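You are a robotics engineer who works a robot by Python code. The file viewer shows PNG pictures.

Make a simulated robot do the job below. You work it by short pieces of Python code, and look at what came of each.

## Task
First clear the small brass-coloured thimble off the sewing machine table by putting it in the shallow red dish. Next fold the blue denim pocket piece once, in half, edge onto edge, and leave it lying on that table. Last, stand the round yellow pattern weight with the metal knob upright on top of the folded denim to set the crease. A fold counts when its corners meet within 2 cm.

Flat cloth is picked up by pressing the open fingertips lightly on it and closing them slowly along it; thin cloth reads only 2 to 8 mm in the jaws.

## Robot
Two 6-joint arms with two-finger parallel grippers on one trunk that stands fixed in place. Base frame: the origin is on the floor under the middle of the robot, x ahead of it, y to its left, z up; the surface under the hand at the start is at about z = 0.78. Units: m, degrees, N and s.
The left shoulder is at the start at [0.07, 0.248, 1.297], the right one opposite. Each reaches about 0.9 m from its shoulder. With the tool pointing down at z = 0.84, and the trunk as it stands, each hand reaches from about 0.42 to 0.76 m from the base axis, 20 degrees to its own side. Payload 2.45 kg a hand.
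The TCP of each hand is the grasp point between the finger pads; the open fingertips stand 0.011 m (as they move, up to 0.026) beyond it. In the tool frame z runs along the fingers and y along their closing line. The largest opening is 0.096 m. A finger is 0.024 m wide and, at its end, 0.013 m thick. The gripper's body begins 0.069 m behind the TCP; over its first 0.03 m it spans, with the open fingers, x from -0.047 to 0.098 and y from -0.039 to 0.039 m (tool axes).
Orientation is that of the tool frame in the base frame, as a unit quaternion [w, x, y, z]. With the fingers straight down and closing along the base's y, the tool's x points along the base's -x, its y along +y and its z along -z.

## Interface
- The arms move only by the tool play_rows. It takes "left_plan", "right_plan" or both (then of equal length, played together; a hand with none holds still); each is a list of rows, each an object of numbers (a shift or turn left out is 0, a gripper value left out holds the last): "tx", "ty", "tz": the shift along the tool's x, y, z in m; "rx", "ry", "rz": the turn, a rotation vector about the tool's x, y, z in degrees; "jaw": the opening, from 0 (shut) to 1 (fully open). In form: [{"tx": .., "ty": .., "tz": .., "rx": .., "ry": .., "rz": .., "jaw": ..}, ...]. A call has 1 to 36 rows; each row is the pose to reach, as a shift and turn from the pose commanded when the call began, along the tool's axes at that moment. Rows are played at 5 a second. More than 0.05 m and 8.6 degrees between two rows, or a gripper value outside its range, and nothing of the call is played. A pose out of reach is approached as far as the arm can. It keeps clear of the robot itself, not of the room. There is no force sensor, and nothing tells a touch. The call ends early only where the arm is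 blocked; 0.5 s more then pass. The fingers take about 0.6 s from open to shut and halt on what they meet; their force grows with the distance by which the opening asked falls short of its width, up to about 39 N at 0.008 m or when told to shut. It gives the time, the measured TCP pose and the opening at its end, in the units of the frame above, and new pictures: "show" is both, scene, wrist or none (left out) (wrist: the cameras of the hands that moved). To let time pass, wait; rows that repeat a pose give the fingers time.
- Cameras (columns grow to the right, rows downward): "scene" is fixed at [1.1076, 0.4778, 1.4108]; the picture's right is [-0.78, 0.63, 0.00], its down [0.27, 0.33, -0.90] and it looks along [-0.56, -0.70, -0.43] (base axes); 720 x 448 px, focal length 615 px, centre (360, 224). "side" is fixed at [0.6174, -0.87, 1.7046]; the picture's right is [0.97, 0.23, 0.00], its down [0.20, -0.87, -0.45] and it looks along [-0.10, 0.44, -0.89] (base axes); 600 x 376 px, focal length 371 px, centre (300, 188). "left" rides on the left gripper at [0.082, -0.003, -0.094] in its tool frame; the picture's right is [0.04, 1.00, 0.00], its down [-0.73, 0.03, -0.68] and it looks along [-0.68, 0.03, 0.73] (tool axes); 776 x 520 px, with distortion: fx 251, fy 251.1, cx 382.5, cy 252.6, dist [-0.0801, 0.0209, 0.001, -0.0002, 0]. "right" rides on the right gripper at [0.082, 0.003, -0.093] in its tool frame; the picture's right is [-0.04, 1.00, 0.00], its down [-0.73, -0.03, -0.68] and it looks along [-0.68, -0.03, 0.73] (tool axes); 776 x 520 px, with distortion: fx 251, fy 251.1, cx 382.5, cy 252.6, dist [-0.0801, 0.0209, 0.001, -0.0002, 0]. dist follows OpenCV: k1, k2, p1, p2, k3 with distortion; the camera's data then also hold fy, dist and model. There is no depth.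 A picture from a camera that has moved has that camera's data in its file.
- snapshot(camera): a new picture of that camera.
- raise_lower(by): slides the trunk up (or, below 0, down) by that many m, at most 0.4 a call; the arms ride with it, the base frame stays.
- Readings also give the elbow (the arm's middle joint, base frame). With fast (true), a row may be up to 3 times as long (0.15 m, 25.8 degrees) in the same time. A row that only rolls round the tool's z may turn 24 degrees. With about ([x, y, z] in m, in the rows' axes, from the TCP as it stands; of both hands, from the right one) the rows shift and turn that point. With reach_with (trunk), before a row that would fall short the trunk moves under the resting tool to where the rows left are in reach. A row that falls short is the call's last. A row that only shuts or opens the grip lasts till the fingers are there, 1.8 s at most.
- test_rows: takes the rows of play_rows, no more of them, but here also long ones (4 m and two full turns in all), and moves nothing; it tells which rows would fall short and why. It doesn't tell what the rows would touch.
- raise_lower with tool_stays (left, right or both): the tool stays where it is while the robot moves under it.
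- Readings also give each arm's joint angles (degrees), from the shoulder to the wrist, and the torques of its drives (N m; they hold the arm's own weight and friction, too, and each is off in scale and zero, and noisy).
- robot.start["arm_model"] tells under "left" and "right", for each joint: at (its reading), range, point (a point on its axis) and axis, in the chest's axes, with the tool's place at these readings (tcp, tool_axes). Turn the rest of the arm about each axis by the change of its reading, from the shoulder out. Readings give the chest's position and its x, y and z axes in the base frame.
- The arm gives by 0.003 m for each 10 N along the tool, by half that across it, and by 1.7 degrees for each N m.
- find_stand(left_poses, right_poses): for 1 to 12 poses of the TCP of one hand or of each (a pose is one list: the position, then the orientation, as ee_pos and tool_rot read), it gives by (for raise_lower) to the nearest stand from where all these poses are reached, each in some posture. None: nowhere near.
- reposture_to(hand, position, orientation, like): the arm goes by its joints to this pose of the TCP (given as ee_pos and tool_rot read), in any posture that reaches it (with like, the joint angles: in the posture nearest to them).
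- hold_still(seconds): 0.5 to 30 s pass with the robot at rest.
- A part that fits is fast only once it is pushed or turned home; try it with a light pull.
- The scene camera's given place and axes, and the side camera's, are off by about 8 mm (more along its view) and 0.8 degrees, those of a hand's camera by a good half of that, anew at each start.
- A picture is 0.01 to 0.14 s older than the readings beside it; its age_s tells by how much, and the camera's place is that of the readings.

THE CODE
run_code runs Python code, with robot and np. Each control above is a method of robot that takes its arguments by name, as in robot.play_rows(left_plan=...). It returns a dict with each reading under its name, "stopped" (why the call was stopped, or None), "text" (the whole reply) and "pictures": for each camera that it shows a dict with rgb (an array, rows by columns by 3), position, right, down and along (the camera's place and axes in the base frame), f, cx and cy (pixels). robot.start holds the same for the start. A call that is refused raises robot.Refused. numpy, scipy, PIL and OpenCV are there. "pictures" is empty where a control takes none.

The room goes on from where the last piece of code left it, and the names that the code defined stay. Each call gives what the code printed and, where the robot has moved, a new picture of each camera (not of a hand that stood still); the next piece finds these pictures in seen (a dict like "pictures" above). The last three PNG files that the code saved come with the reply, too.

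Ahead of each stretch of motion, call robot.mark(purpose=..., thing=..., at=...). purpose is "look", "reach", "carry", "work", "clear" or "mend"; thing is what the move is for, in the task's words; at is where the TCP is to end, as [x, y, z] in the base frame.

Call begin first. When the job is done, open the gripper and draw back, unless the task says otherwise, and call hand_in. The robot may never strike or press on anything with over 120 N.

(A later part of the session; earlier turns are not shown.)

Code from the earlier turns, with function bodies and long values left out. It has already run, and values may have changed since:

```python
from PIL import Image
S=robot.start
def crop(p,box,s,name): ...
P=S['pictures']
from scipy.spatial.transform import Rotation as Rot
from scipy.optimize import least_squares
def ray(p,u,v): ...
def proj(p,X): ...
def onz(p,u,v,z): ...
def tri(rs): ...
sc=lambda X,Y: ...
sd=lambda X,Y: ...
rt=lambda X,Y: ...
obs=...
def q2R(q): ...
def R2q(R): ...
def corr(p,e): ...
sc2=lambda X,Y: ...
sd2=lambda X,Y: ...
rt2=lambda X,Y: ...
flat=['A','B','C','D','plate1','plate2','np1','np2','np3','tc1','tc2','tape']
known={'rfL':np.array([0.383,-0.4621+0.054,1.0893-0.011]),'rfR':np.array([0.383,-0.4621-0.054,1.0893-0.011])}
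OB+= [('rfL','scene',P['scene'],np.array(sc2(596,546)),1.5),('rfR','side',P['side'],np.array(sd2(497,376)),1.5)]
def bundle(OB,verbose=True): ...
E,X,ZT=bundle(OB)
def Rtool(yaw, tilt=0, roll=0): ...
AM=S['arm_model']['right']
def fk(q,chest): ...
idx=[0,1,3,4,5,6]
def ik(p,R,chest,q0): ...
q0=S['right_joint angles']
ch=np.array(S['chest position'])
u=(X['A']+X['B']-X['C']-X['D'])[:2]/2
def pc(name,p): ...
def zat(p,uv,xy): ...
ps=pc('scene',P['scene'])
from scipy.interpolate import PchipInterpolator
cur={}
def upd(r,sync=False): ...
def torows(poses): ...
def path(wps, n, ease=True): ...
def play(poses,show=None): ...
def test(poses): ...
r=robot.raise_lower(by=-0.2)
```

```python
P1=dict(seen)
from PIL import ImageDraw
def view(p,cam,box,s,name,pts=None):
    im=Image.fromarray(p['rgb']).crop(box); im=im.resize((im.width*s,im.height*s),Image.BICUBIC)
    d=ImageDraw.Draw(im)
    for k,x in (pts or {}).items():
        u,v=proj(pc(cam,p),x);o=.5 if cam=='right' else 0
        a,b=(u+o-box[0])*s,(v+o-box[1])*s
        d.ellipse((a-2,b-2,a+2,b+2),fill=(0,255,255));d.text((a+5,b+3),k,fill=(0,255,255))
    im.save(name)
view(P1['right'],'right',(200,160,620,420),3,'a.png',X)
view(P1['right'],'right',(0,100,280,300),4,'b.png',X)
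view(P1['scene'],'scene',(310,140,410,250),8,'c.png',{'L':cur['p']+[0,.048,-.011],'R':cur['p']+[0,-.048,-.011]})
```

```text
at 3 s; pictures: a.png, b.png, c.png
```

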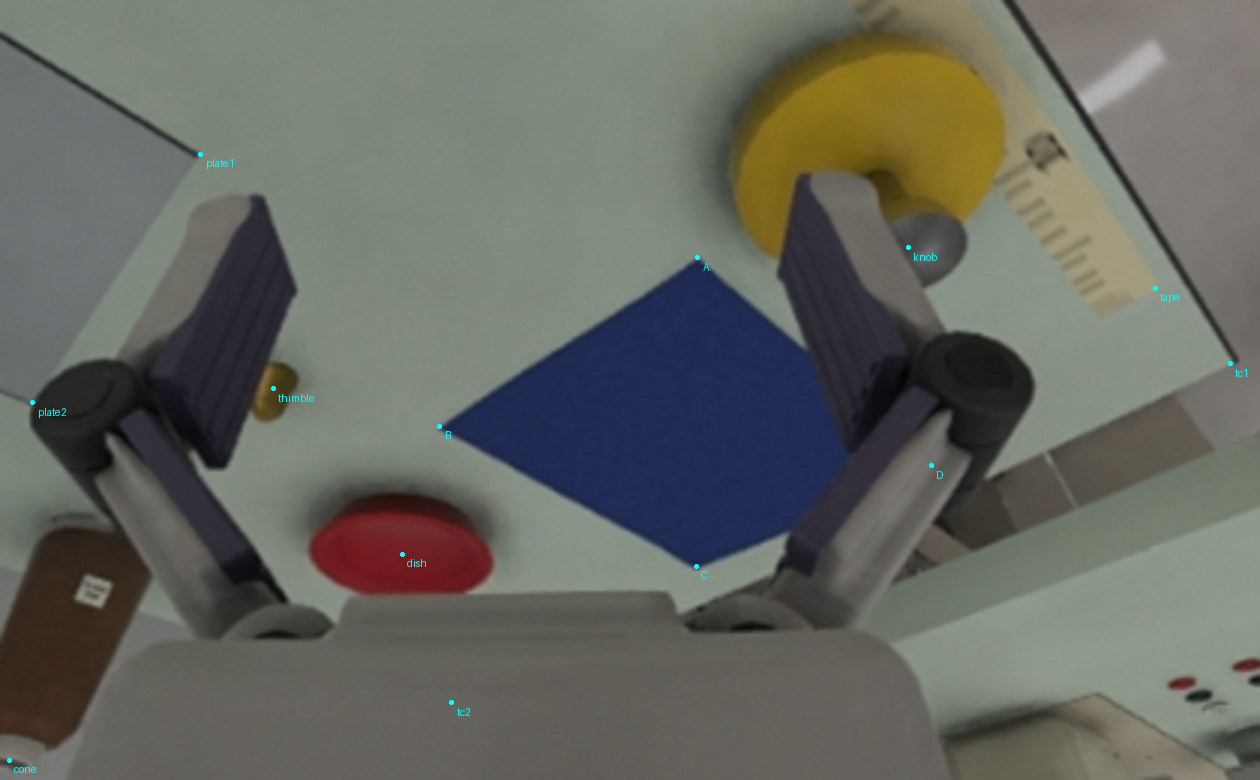

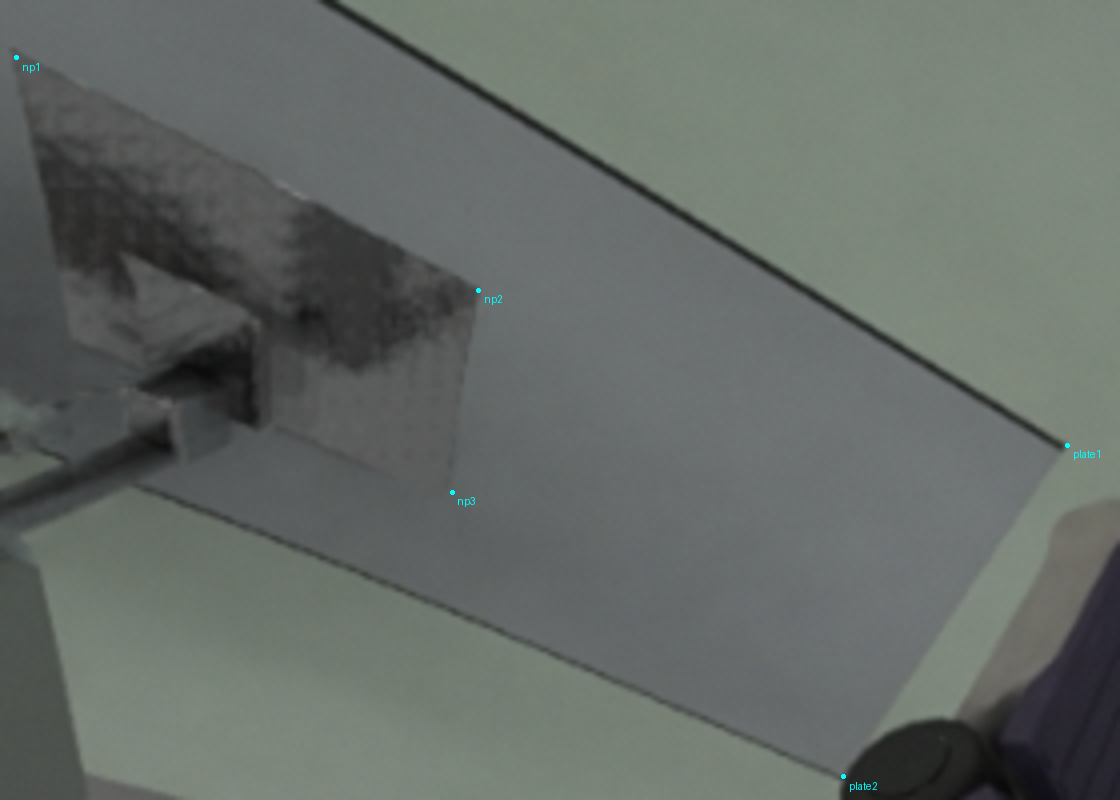

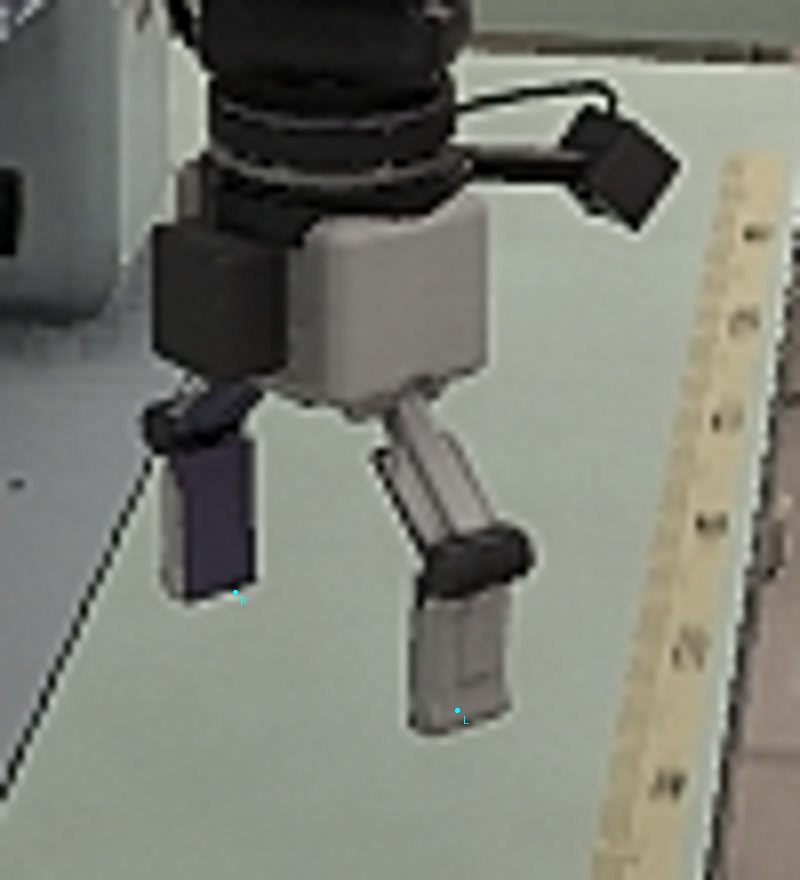

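```python
def add(p,cam,box,s,d,sig=0.8):
    o=.5 if cam=='right' else 0
    for k,(a,b) in d.items(): OB.append((k,cam,p,np.array([box[0]+a/s-o,box[1]+b/s-o]),sig))
add(P1['right'],'right',(200,160),3,dict(A=(698,259),B=(440,428),C=(697,568),tape=(1156,289),thimble=(273,391)))
add(P1['right'],'right',(200,160),3,dict(tc1=(1236,360)),2)
add(P1['right'],'right',(0,100),4,dict(np1=(12,49),np2=(478,291),plate1=(1065,447)))
E,X,ZT=bundle(OB)
pr=pc('right',P1['right'])
for sx,sy,uv in((1,-1,(259,196)),(-1,-1,(297,291)),(1,1,(800,175)),(-1,1,(778,273))):
    o,d=ray(pr,200+uv[0]/3-.5,160+uv[1]/3-.5);o=cur['R'].T@(o-cur['p']);d=cur['R'].T@d
    print(sx,sy,'at z=.011',o+d*(0.011-o[2])/d[2],'at y',o+d*(sy*0.048-o[1])/d[1])
Rg=Rtool(-20,12)
th=np.array([X['thimble'][0],X['thimble'][1],ZT+0.007])
pre=th-Rg[:,2]*(0.026+0.045)
pl=path([(pre,Rg,0.05)],10);test(pl);print(pre)
```

```text
cost 13.451006648589189 table 0.7812551442600574 +- 0.0025863366699517745
scene [-0.0006 -0.0027  0.0017] [ 0.9311 -0.2206 -0.537 ]
side [ 0.0014 -0.0025  0.0046] [-0.0155 -0.0154 -0.2848]
right [ 0.0022  0.     -0.0095] [0.1128 0.0331 0.3031]
A [ 0.4799 -0.4089  0.7812] [0.0024 0.0024 0.0026] []
B [ 0.578  -0.5194  0.7815] [0.0026 0.0026 0.0027] []
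C [ 0.7252 -0.3869  0.7815] [0.0029 0.0028 0.0027] []
D [ 0.6262 -0.2755  0.7813] [0.0029 0.0031 0.0027] []
bknob [ 0.3944 -0.7728  1.0505] [0.0026 0.0029 0.003 ] []
button [ 0.2912 -0.8392  1.0181] [0.0031 0.0032 0.0034] []
cone [ 0.6816 -0.7326  0.8966] [0.003  0.0032 0.0032] []
dish [ 0.6713 -0.5522  0.7965] [0.0038 0.0041 0.0045] []
knob [ 0.4323 -0.3616  0.8338] [0.0024 0.0025 0.0028] []
lever [ 0.4167 -0.6967  1.0039] [0.003  0.004  0.0039] [('scene', [-1.6, 3.9])]
np1 [ 0.3254 -0.752   0.781 ] [0.0025 0.0032 0.0027] []
np2 [ 0.3745 -0.7031  0.7813] [0.0025 0.003  0.0027] []
np3 [ 0.4286 -0.7555  0.7813] [0.0028 0.0032 0.0028] []
plate1 [ 0.4254 -0.5786  0.7813] [0.0024 0.0025 0.0027] []
plate2 [ 0.5536 -0.7075  0.7812] [0.0028 0.003  0.0028] []
tape [ 0.5047 -0.2192  0.7811] [0.0027 0.0027 0.0026] []
tc1 [ 0.5539 -0.1563  0.7811] [0.0035 0.0036 0.0027] []
tc2 [ 0.9587 -0.5659  0.7813] [0.0044 0.0049 0.0028] []
thimble [ 0.5386 -0.5848  0.7892] [0.0026 0.0026 0.0028] []
1 -1 at z=.011 [ 0.0083 -0.0524  0.011 ] at y [ 0.0144 -0.048   0.0024]
-1 -1 at z=.011 [-0.0159 -0.0518  0.011 ] at y [-0.0089 -0.048   0.0035]
1 1 at z=.011 [0.0085 0.0464 0.011 ] at y [0.0054 0.048  0.0153]
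-1 1 at z=.011 [-0.0153  0.0462  0.011 ] at y [-0.0199  0.048   0.0159]
every row is in reach
[ 0.5247 -0.5797  0.8577]
at 3 s; pictures: scene, side
```

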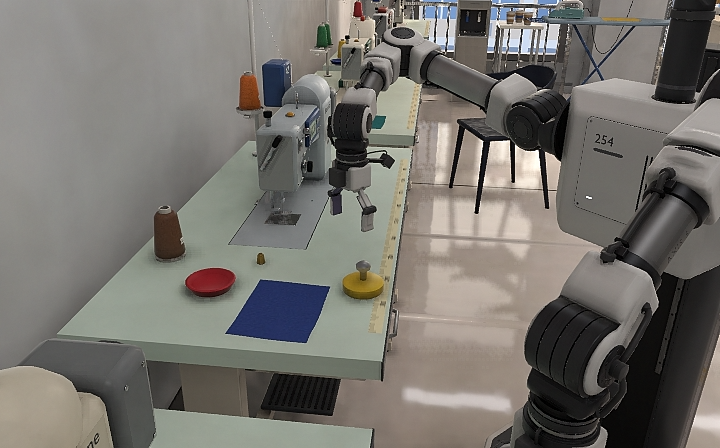

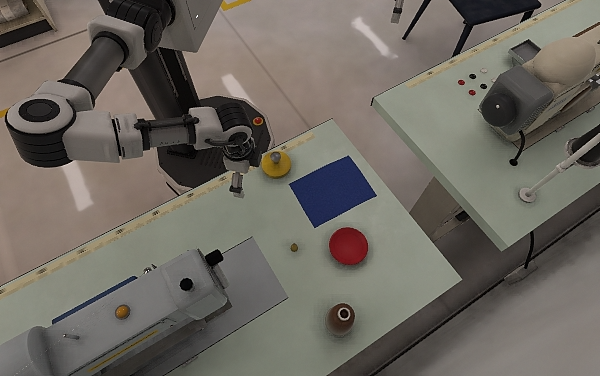

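```python
for sx,sy,uv in((1,-1,(259,196)),(-1,-1,(297,291)),(1,1,(800,175)),(-1,1,(778,273))):
    n=f'f{sx}{sy}';known[n]=cur['p']+cur['R']@np.array([sx*0.0118,sy*0.048,0.011]);add(P1['right'],'right',(200,160),3,{n:uv},1.0)
E,X,ZT=bundle(OB)
th=np.array([X['thimble'][0],X['thimble'][1],ZT+0.007])
pre=th-Rg[:,2]*(0.026+0.04)
robot.mark(purpose='reach',thing='brass-coloured thimble',at=pre.tolist())
r=play(path([(pre,Rg,0.045)],10))
```

```text
cost 15.401376342583335 table 0.7787147014781666 +- 0.0012430889722867583
scene [-0.0007 -0.0019 -0.0002] [ 0.8699 -0.1011 -0.6779]
side [ 0.0013 -0.0027  0.0073] [ 0.0429 -0.0552 -0.2829]
right [ 0.0049 -0.0029 -0.0086] [0.0984 0.0008 0.3299]
A [ 0.4785 -0.4064  0.7787] [0.0014 0.001  0.0014] []
B [ 0.5767 -0.5169  0.7789] [0.0018 0.0013 0.0014] []
C [ 0.7241 -0.3844  0.779 ] [0.0023 0.0017 0.0014] []
D [ 0.6249 -0.2732  0.7788] [0.0022 0.0023 0.0015] []
bknob [ 0.3933 -0.7708  1.0481] [0.0021 0.0024 0.0024] []
button [ 0.2899 -0.8373  1.0155] [0.0025 0.0027 0.0026] []
cone [ 0.6806 -0.7304  0.8936] [0.0024 0.0025 0.0023] []
dish [ 0.6701 -0.5498  0.7938] [0.0034 0.0034 0.0039] []
knob [ 0.4309 -0.3592  0.8318] [0.0014 0.0013 0.002 ] []
lever [ 0.4154 -0.6946  1.0009] [0.0022 0.0035 0.0031] [('scene', [-1.5, 4.1])]
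np1 [ 0.3238 -0.7492  0.7784] [0.0012 0.0022 0.0014] []
np2 [ 0.373  -0.7004  0.7788] [0.0012 0.0019 0.0015] []
np3 [ 0.4271 -0.7529  0.7787] [0.0018 0.0023 0.0016] []
plate1 [ 0.424  -0.576   0.7787] [0.0012 0.0012 0.0014] []
plate2 [ 0.5523 -0.7051  0.7785] [0.0019 0.002  0.0015] []
tape [ 0.5032 -0.2169  0.7787] [0.0018 0.0018 0.0014] []
tc1 [ 0.5525 -0.154   0.7786] [0.0029 0.0029 0.0015] []
tc2 [ 0.9578 -0.5633  0.7787] [0.0039 0.0042 0.0016] []
thimble [ 0.5373 -0.5823  0.7865] [0.0017 0.0013 0.0016] []
stopped None t 6.0 p [ 0.5224 -0.5786  0.8495] cmd [ 0.5244 -0.5776  0.8503] rot err [-0.62 -0.12  0.26] gap 0.0447 
 q [140.9, 54.6, 0.0, 94.3, -66.8, -37.6, 31.2] tau [14.14, -12.99, 1.8, -5.1, 0.17, 0.29, -0.19] chest [0.0051, -0.001, 1.0989]
at 6 s; pictures: scene, right, side
```

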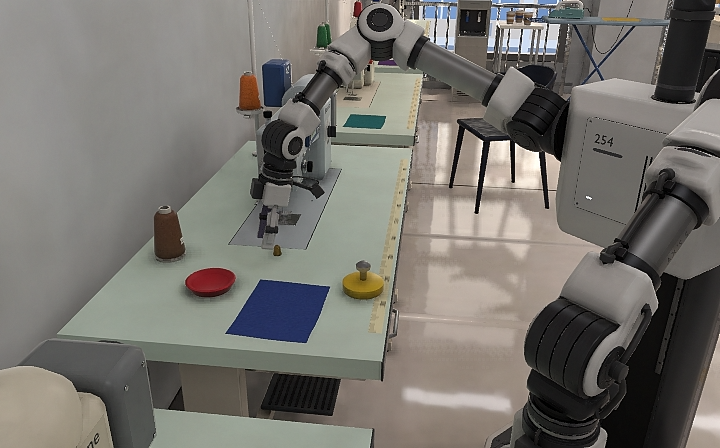

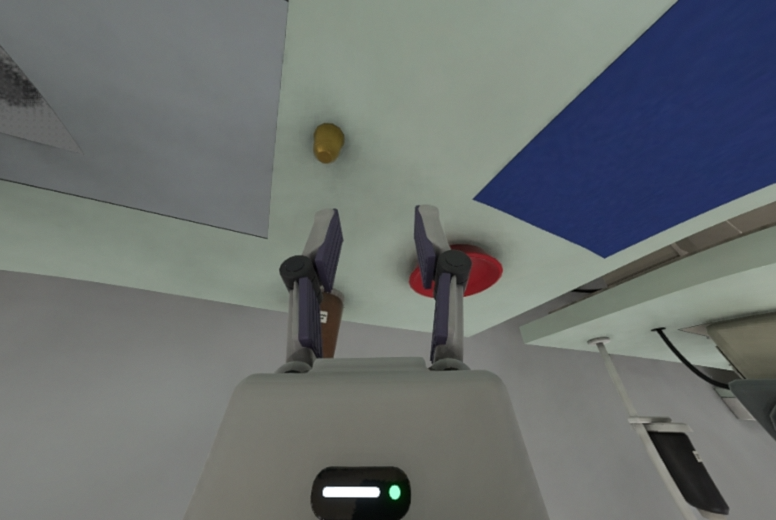

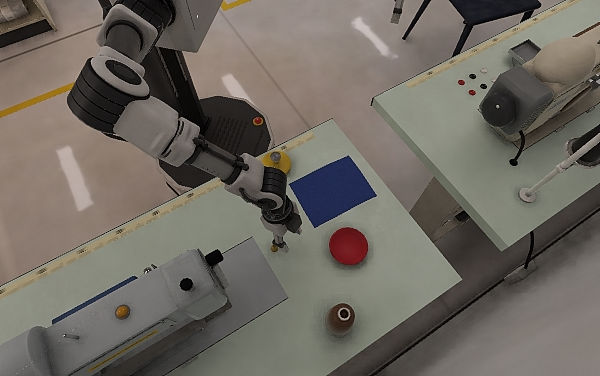

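```python
P2=dict(seen)
view(P2['right'],'right',(240,90,520,310),4,'a.png',X)
view(P2['scene'],'scene',(220,170,340,290),8,'b.png',X)
view(P2['side'],'side',(240,190,340,280),8,'c.png',X)
```

```text
at 6 s; pictures: a.png, b.png, c.png
```

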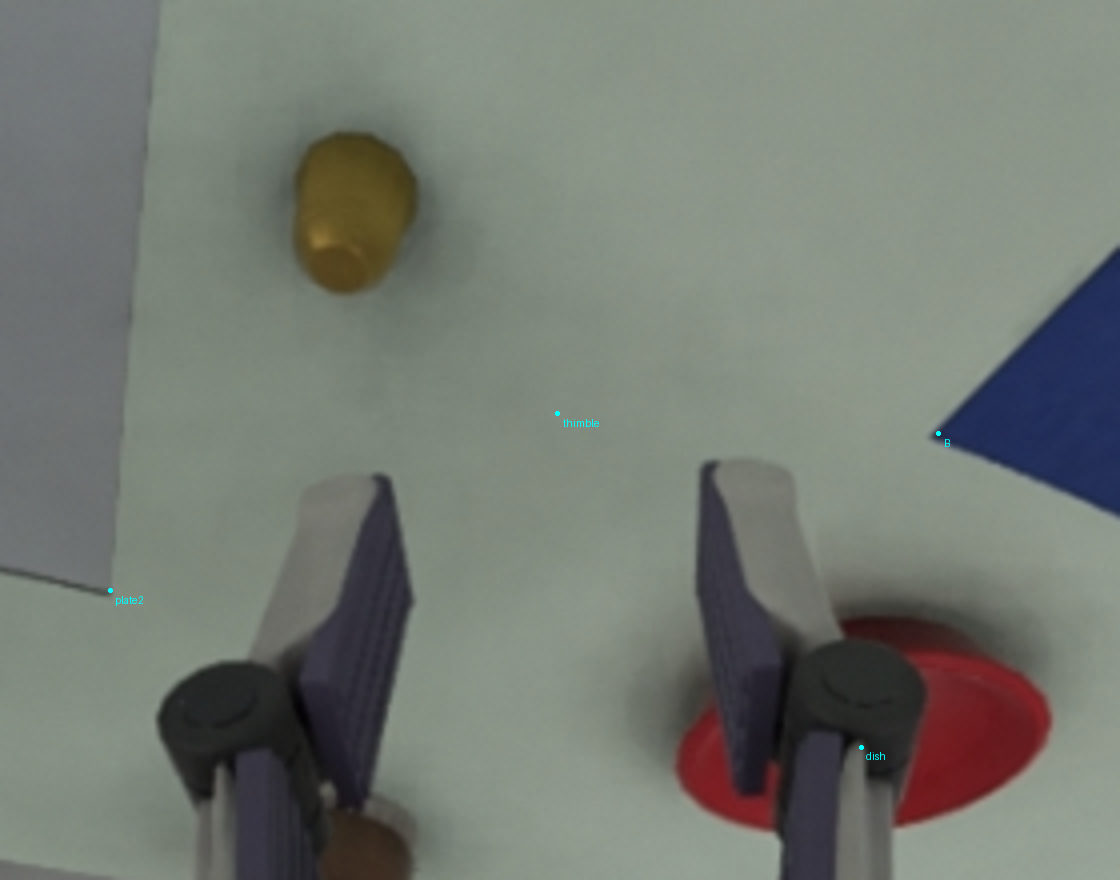

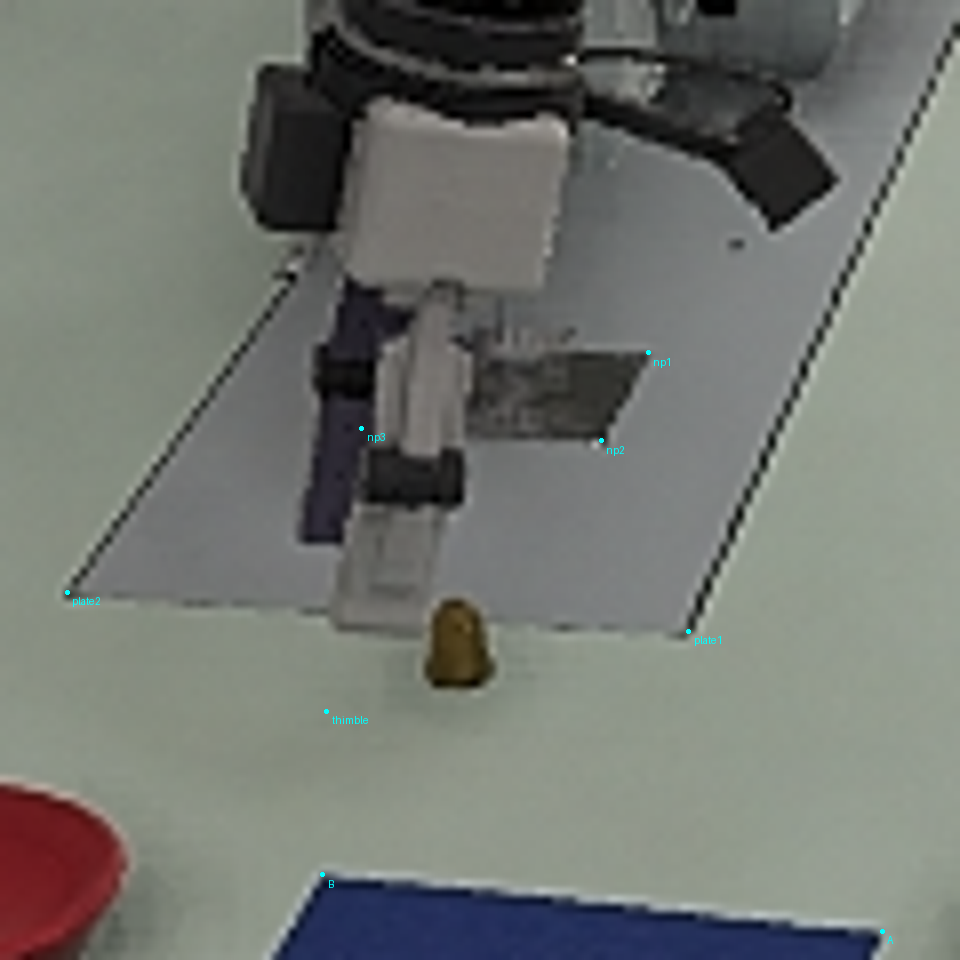

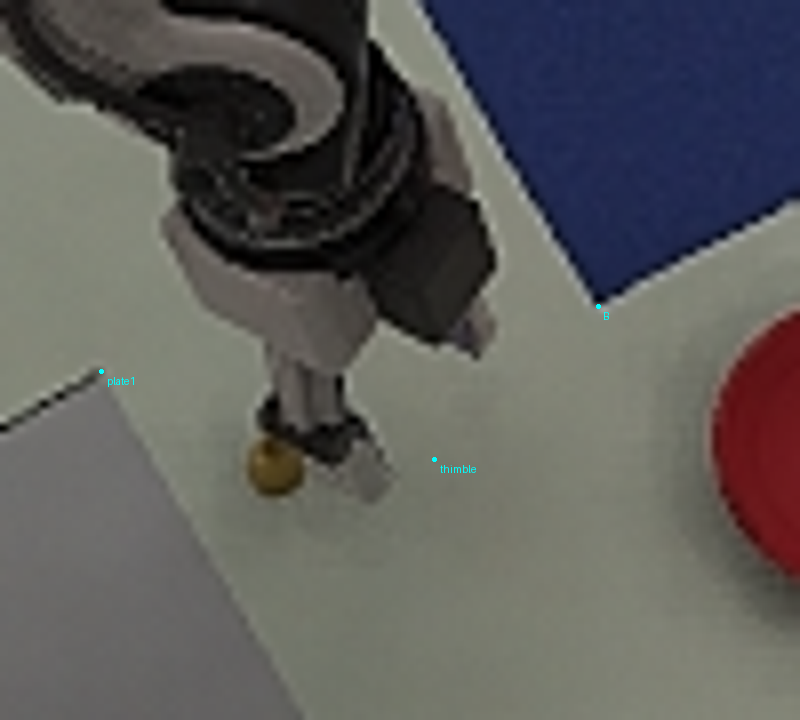

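```python
add(P2['right'],'right',(240,90),4,dict(B=(931,436),plate2=(110,595),thtop=(338,267),thbase=(355,192)))
add(P2['right'],'right',(0,0),1,dict(C=(605,258.5),np3=(80,151)),1.2)
add(P2['scene'],'scene',(220,170),8,dict(thtop=(457,604),thbase=(460,673)))
add(P2['side'],'side',(240,190),8,dict(thbase=(276,466)),1.2)
E,X,ZT=bundle(OB,False);print(ZT,X['thtop'],X['thbase'],E['right'])
pr=pc('right',P2['right'])
for sx,sy,uv in((1,-1,(386,476)),(-1,-1,(413,600)),(1,1,(703,464)),(-1,1,(696,588))):
    o,d=ray(pr,240+uv[0]/4-.5,90+uv[1]/4-.5);o=cur['R'].T@(o-cur['p']);d=cur['R'].T@d
    print(sx,sy,'at x',o+d*(sx*0.0118-o[0])/d[0])
a,b=[onz(pr,240+x/4-.5,90+y/4-.5,ZT+.002) for x,y in((294,192),(417,192))];print('base dia',np.linalg.norm(a-b),(a+b)/2)
s=robot.snapshot(camera='right');print(s['t'] if 't' in s else s['text'])
view(s['pictures']['right'],'right',(240,90,520,310),3,'a.png',X)
```

```text
0.7789411367983312 [ 0.4883 -0.5956  0.8   ] [ 0.4885 -0.5961  0.7791] [ 0.0055 -0.003  -0.009   0.0006 -0.0035  0.0067]
1 -1 at x [ 0.0118 -0.0219  0.0254]
-1 -1 at x [-0.0118 -0.0216  0.0255]
1 1 at x [0.0118 0.0241 0.0248]
-1 1 at x [-0.0118  0.0239  0.0256]
base dia 0.019129502645751664 [ 0.4878 -0.5953  0.7809]
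taken
at 6 s; pictures: a.png
```

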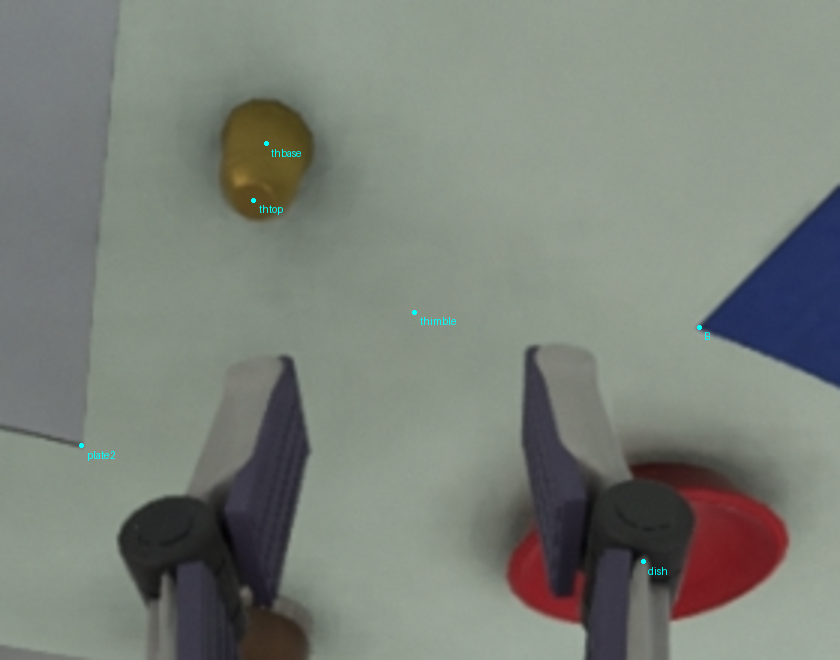

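```python
cur['cp']=cur['p'].copy();cur['cR']=cur['R'].copy()
th=np.array([0.4883,-0.5957,ZT+0.011])
g=th-Rg[:,2]*(0.026-0.005)
pl=path([(g-Rg[:,2]*0.028,Rg,0.045),(g,Rg,0.045)],8)
for p,R,j in pl: print(p)
print(robot.test_rows(right_plan=torows(pl))['text'])
robot.mark(purpose='reach',thing='brass-coloured thimble',at=g.tolist())
r=play(pl)
view(r['pictures']['right'] if r['pictures'] else robot.snapshot(camera='right')['pictures']['right'],'right',(280,140,480,320),4,'a.png',{k:X[k] for k in('thtop','thbase')})
```

```text
[ 0.5143 -0.5807  0.8493]
[ 0.5022 -0.584   0.8483]
[ 0.4897 -0.5877  0.8458]
[ 0.4809 -0.5908  0.8416]
[ 0.4787 -0.5925  0.8363]
[ 0.4794 -0.5936  0.8268]
[ 0.4817 -0.5941  0.8169]
[ 0.4842 -0.5942  0.8105]
every row is in reach
stopped None t 8.1 p [ 0.4835 -0.5947  0.8112] cmd [ 0.4842 -0.5942  0.8105] rot err [ 0.27  0.06 -0.13] gap 0.0447 
 q [142.3, 64.1, 0.0, 97.1, -78.2, -39.1, 34.9] tau [12.24, -14.28, 1.63, -4.16, 0.05, 0.31, -0.2] chest [0.005, -0.0011, 1.0989]
at 8 s; pictures: scene, right, side, a.png
```

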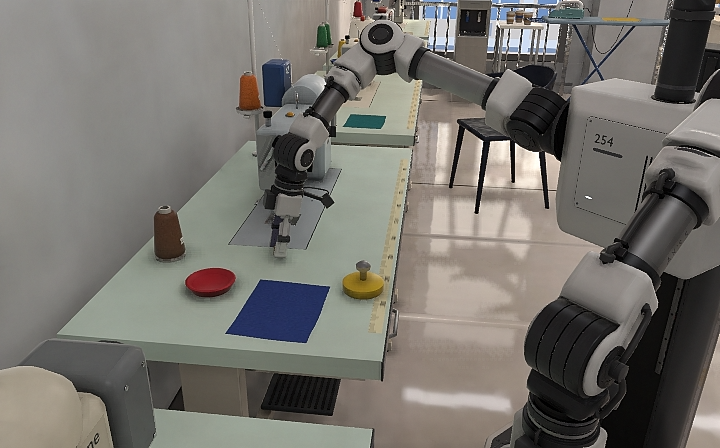

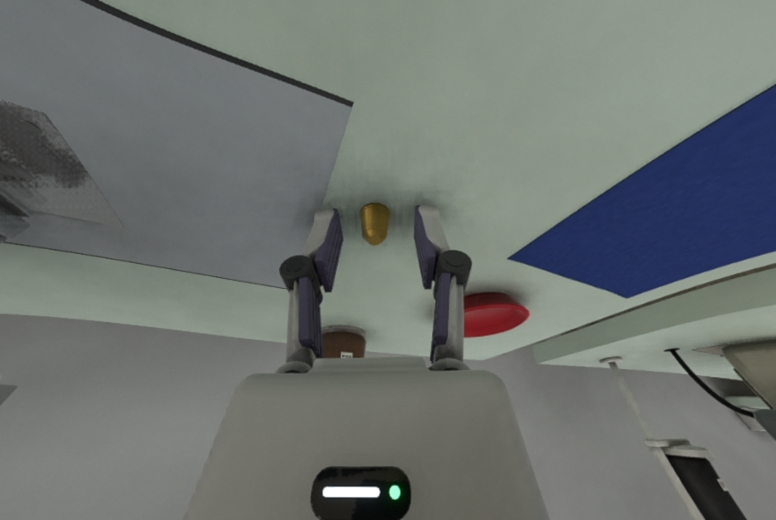

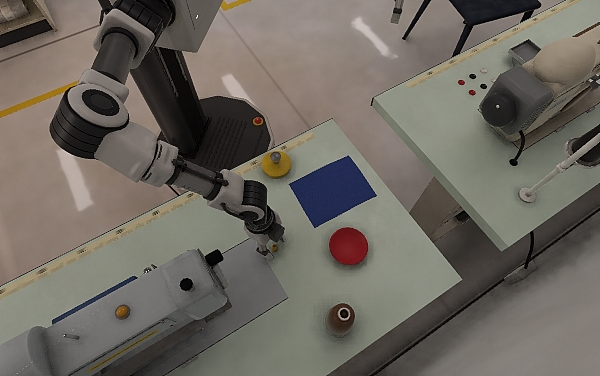

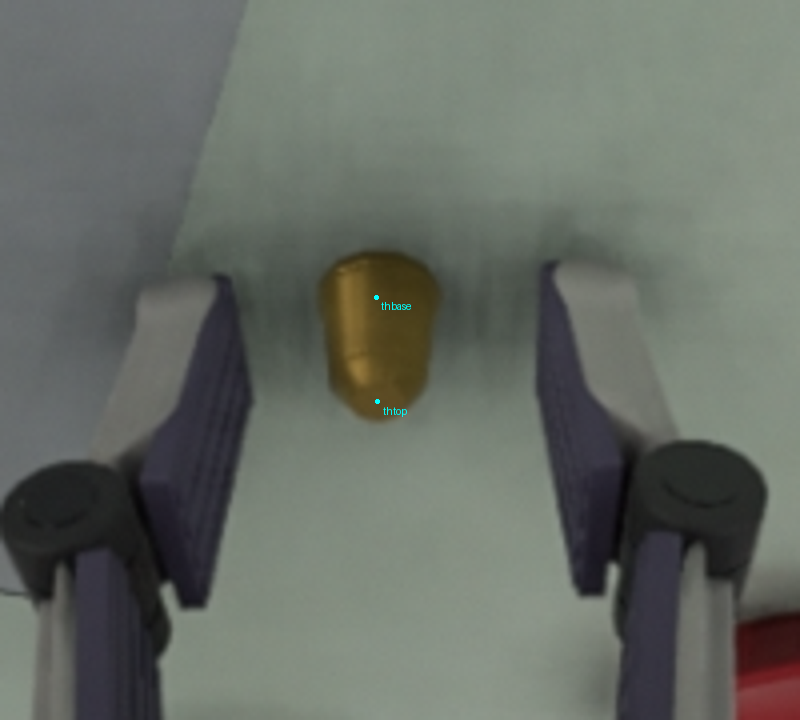

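```python
robot.mark(purpose='reach',thing='brass-coloured thimble',at=g.tolist())
r=play([(g,Rg,j) for j in(0.03,0.018,0.010)])
```

```text
stopped None t 9.6 p [ 0.4844 -0.5953  0.8109] cmd [ 0.4842 -0.5942  0.8105] rot err [ 0.24 -0.17 -0.13] gap 0.0171 
 q [142.6, 64.4, 0.0, 97.4, -78.9, -39.2, 35.4] tau [11.98, -15.13, 1.67, -3.92, 0.15, 0.32, -0.17] chest [0.0049, -0.0012, 1.0989]
at 10 s; pictures: scene, right, side
```

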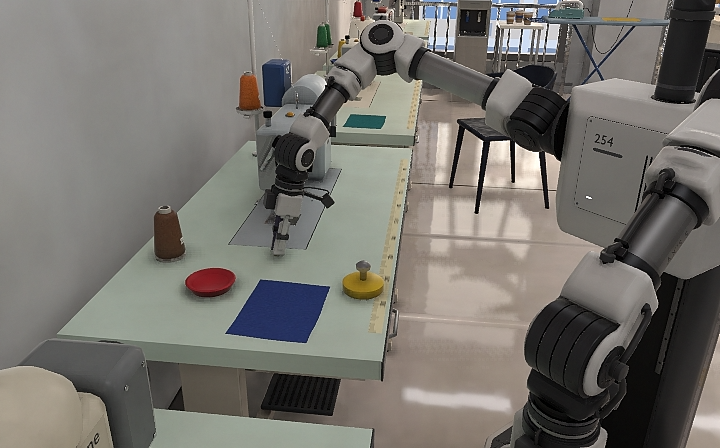

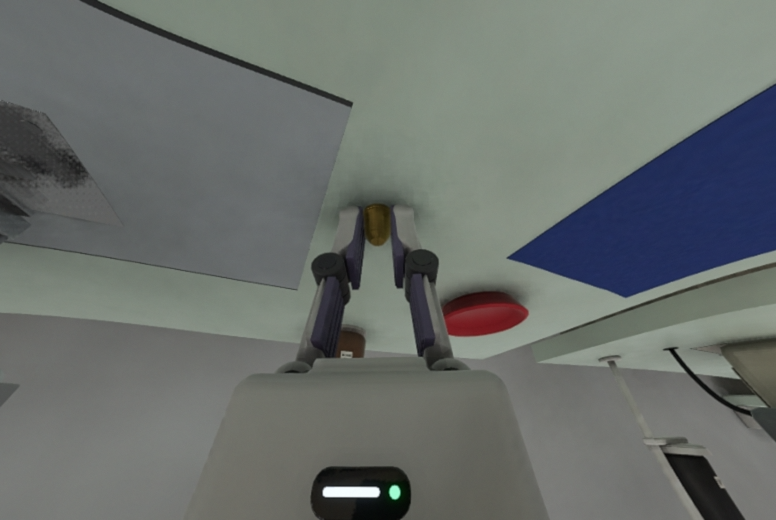

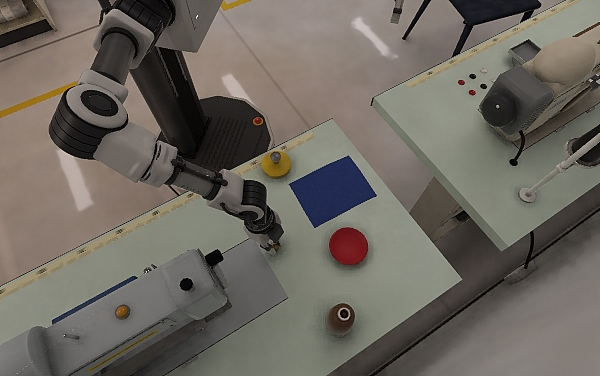

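```python
P3=dict(seen)
off=g-np.array([0.4883,-0.5957,ZT])
dc=np.array([0.670,-0.550,ZT])
over=dc+off+[0,0,0.022]
pl=path([(g+[0.012,0.003,0.035],Rg,0.010),((g+over)/2+[0,0,0.045],Rg,0.010),(over+[-0.012,-0.003,0.02],Rg,0.010),(over,Rg,0.010)],12)
t=robot.test_rows(right_plan=torows(pl))['text'];print(t)
assert 'every row' in t
robot.mark(purpose='carry',thing='brass-coloured thimble',at=over.tolist())
r=play(pl)
P4={c:robot.snapshot(camera=c)['pictures'][c] for c in('right','scene','side')}
view(P4['right'],'right',(240,90,520,330),4,'a.png',X)
view(P4['scene'],'scene',(170,230,260,310),10,'b.png',X)
```

```text
every row is in reach
stopped None t 12.5 p [ 0.6651 -0.5497  0.8349] cmd [ 0.6659 -0.5485  0.8325] rot err [ 0.24 -0.17 -0.13] gap 0.0171 
 q [115.6, 31.3, 0.0, 61.8, -16.8, -39.3, 2.0] tau [22.23, -5.64, 1.59, -7.62, 0.11, 0.34, -0.13] chest [0.0047, -0.001, 1.0996]
at 13 s; pictures: scene, right, side, a.png, b.png
```

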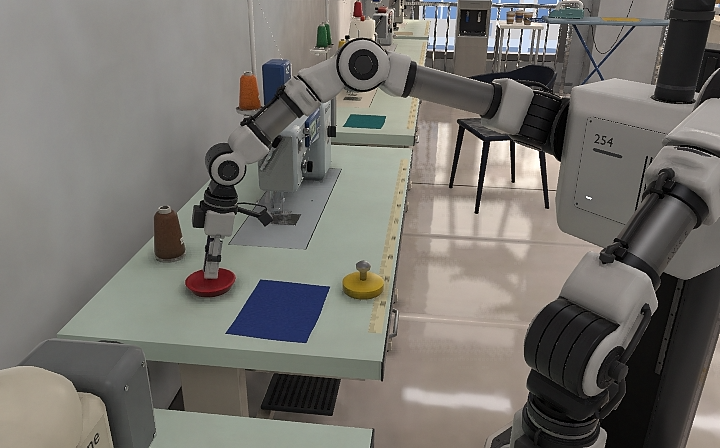

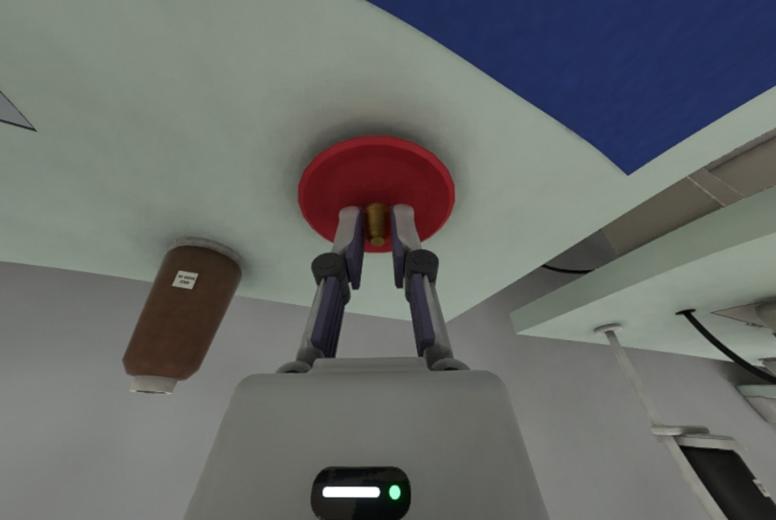

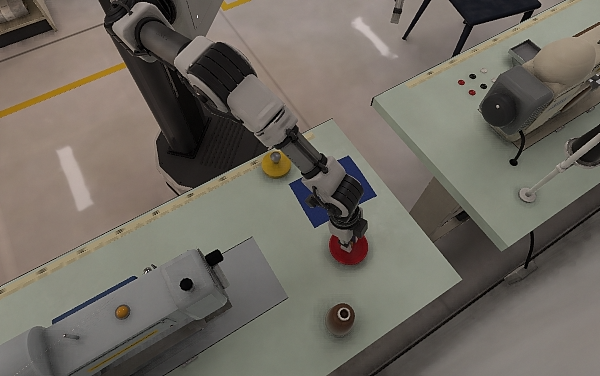

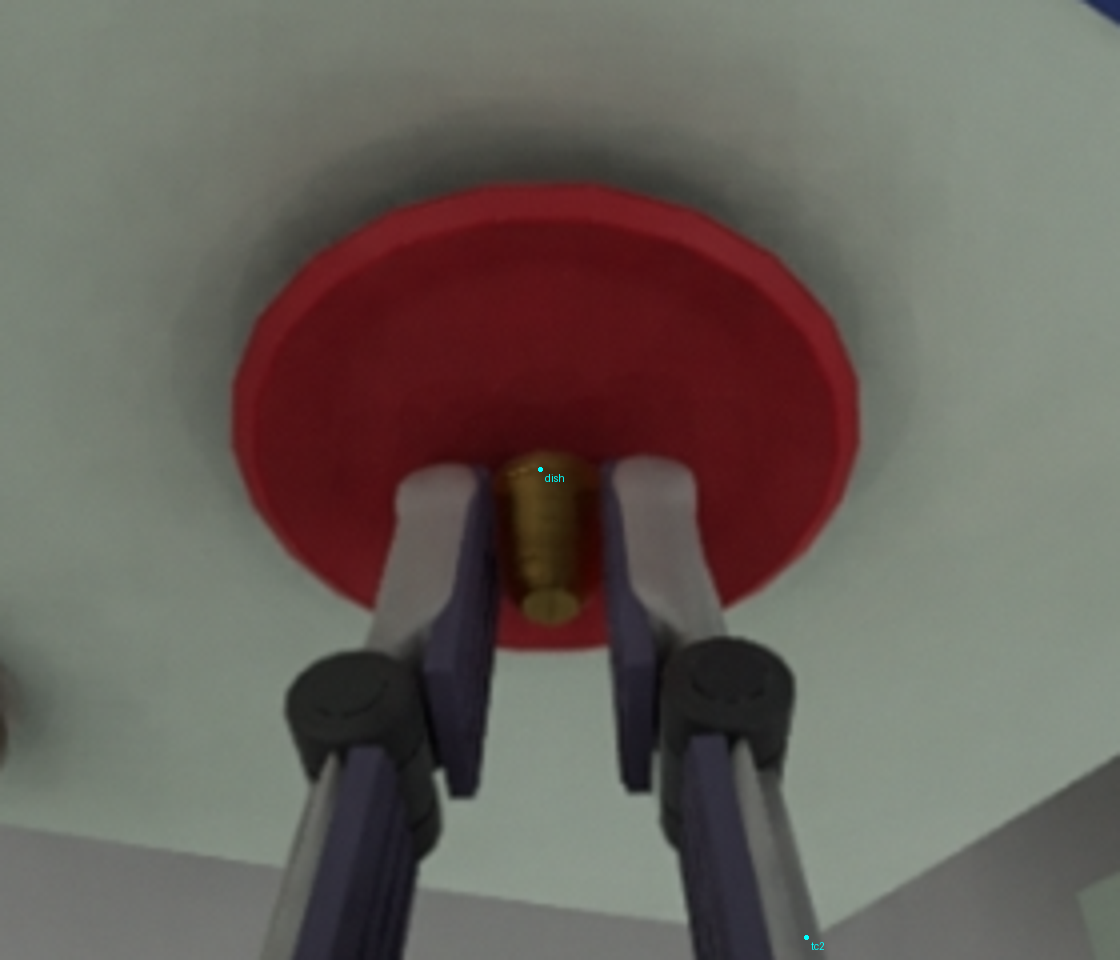

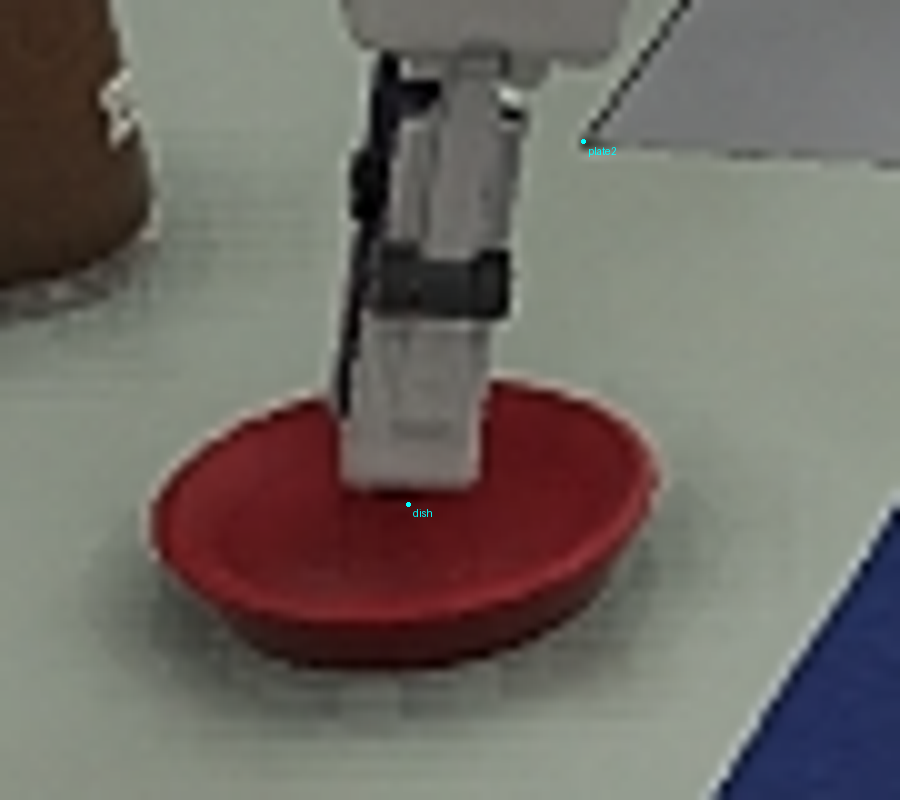

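```python
dn=over+[0.001,0,-0.020]
robot.mark(purpose='carry',thing='brass-coloured thimble',at=dn.tolist())
r=play(path([(dn,Rg,0.010)],4))
robot.mark(purpose='clear',thing='brass-coloured thimble',at=dn.tolist())
r=play([(dn,Rg,0.02),(dn,Rg,0.033)])
s=robot.snapshot(camera='right')['pictures']['right']
view(s,'right',(280,140,480,320),4,'a.png')
```

```text
stopped None t 13.8 p [ 0.6664 -0.5494  0.828 ] cmd [ 0.6669 -0.5485  0.8125] rot err [-0.3  -0.54 -0.05] gap 0.018 
 q [113.6, 30.9, 0.0, 60.0, -15.4, -38.8, 1.0] tau [6.53, -5.36, 1.62, -0.31, 0.72, -0.02, -0.08] chest [0.0016, 0.001, 1.0981]
stopped None t 14.5 p [ 0.6667 -0.5484  0.8261] cmd [ 0.6669 -0.5485  0.8125] rot err [ 0.11 -0.15 -0.03] gap 0.0344 
 q [113.3, 30.9, 0.0, 59.7, -15.0, -39.4, 0.8] tau [9.64, -3.03, 1.67, -1.48, 0.4, -0.15, -0.21] chest [0.0023, 0.001, 1.0993]
at 15 s; pictures: scene, right, side, a.png
```

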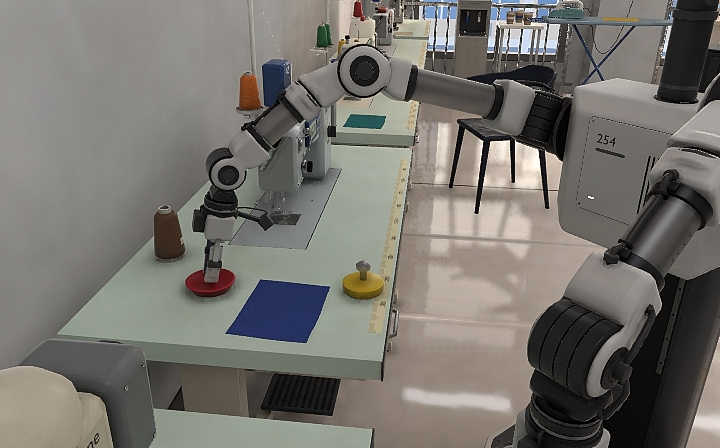

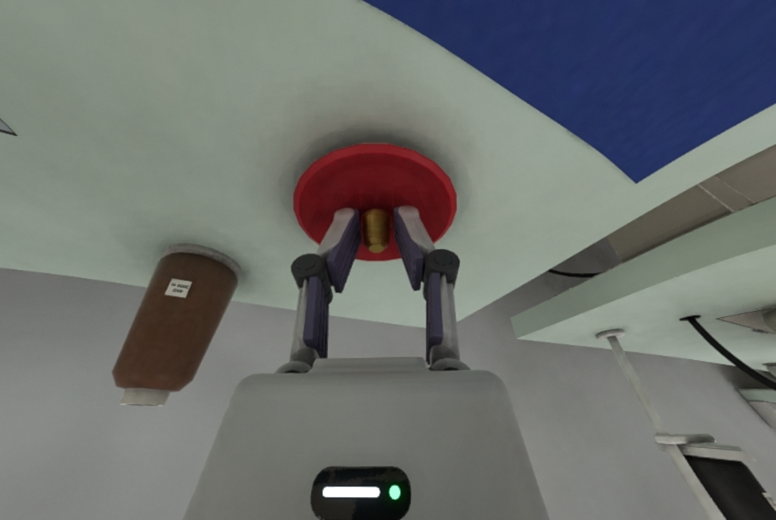

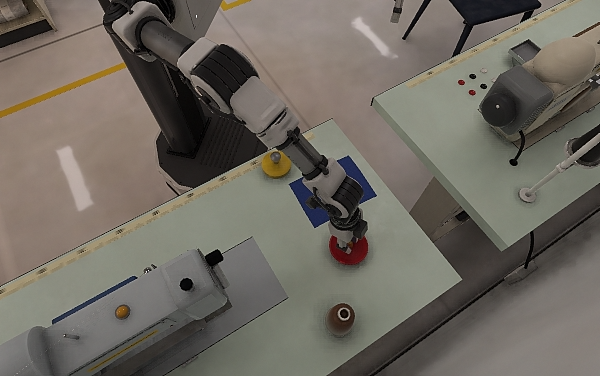

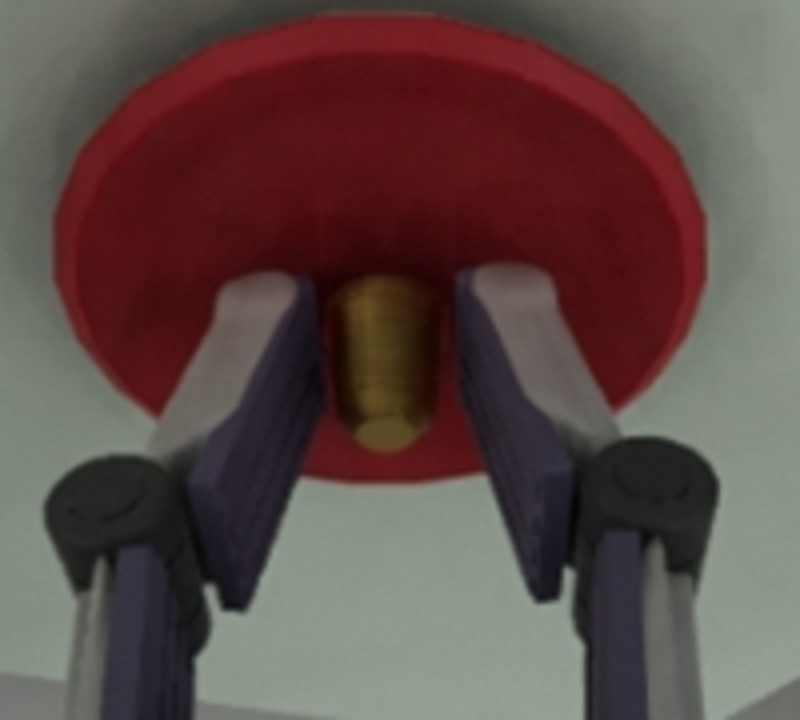

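```python
Mcd=(X['C']+X['D'])/2;Mab=(X['A']+X['B'])/2
u=Mab-Mcd;u[2]=0;Lc=np.linalg.norm(u);u/=Lc
yawc=np.degrees(np.arctan2(u[1],u[0]))+90;print(Mcd,Mab,u,Lc,yawc)
Rc=Rtool(yawc);Z=np.array([0,0,1.])
gc=Mcd+u*(0.006+0.016);gc[2]=ZT+0.026
up=np.array([dn[0]-0.003,dn[1]+0.001,0.865])
robot.mark(purpose='clear',thing='brass-coloured thimble',at=up.tolist())
pl=path([(np.array([dn[0],dn[1],0.84]),Rg,0.033),(up,Rg,0.033),((up+gc)/2*[1,1,0]+[0,0,0.875],Rtool((yawc-20)/2,6),0.033),(gc+Z*0.03,Rc,0.033)],15)
t=robot.test_rows(right_plan=torows(pl))['text'];print(t);assert 'every row' in t
for p,_,_ in pl:print(p)
robot.mark(purpose='reach',thing='blue denim pocket piece',at=(gc+Z*0.03).tolist())
r=play(pl)
P5={c:robot.snapshot(camera=c)['pictures'][c] for c in('right','scene','side')}
view(P5['right'],'right',(0,0,776,400),2,'a.png',X)
view(P5['scene'],'scene',(170,230,350,360),6,'b.png',X)
```

```text
[ 0.6751 -0.3301  0.7791] [ 0.5278 -0.4627  0.779 ] [-0.7433 -0.669   0.    ] 0.19818193017764574 -48.010709781019756
every row is in reach
[ 0.6669 -0.5485  0.8205]
[ 0.6669 -0.5485  0.8322]
[ 0.6664 -0.5484  0.8484]
[ 0.6639 -0.5475  0.865 ]
[ 0.6631 -0.5389  0.8689]
[ 0.6625 -0.5173  0.872 ]
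[ 0.662  -0.4876  0.874 ]
[ 0.6615 -0.4575  0.8749]
[ 0.661  -0.4338  0.8743]
[ 0.6604 -0.4124  0.8698]
[ 0.6599 -0.3931  0.8626]
[ 0.6595 -0.3764  0.8544]
[ 0.6592 -0.3626  0.8464]
[ 0.6589 -0.352   0.8397]
[ 0.6587 -0.3448  0.8349]
stopped None t 18.6 p [ 0.661  -0.3478  0.8386] cmd [ 0.6587 -0.3448  0.8349] rot err [0.14 0.31 0.  ] gap 0.0325 
 q [117.3, 11.3, 0.0, 70.7, -6.8, -46.3, 42.7] tau [23.26, -2.67, 1.49, -7.53, 0.23, -0.04, -0.19] chest [0.0046, -0.0012, 1.0979]
at 19 s; pictures: scene, right, side, a.png, b.png
```

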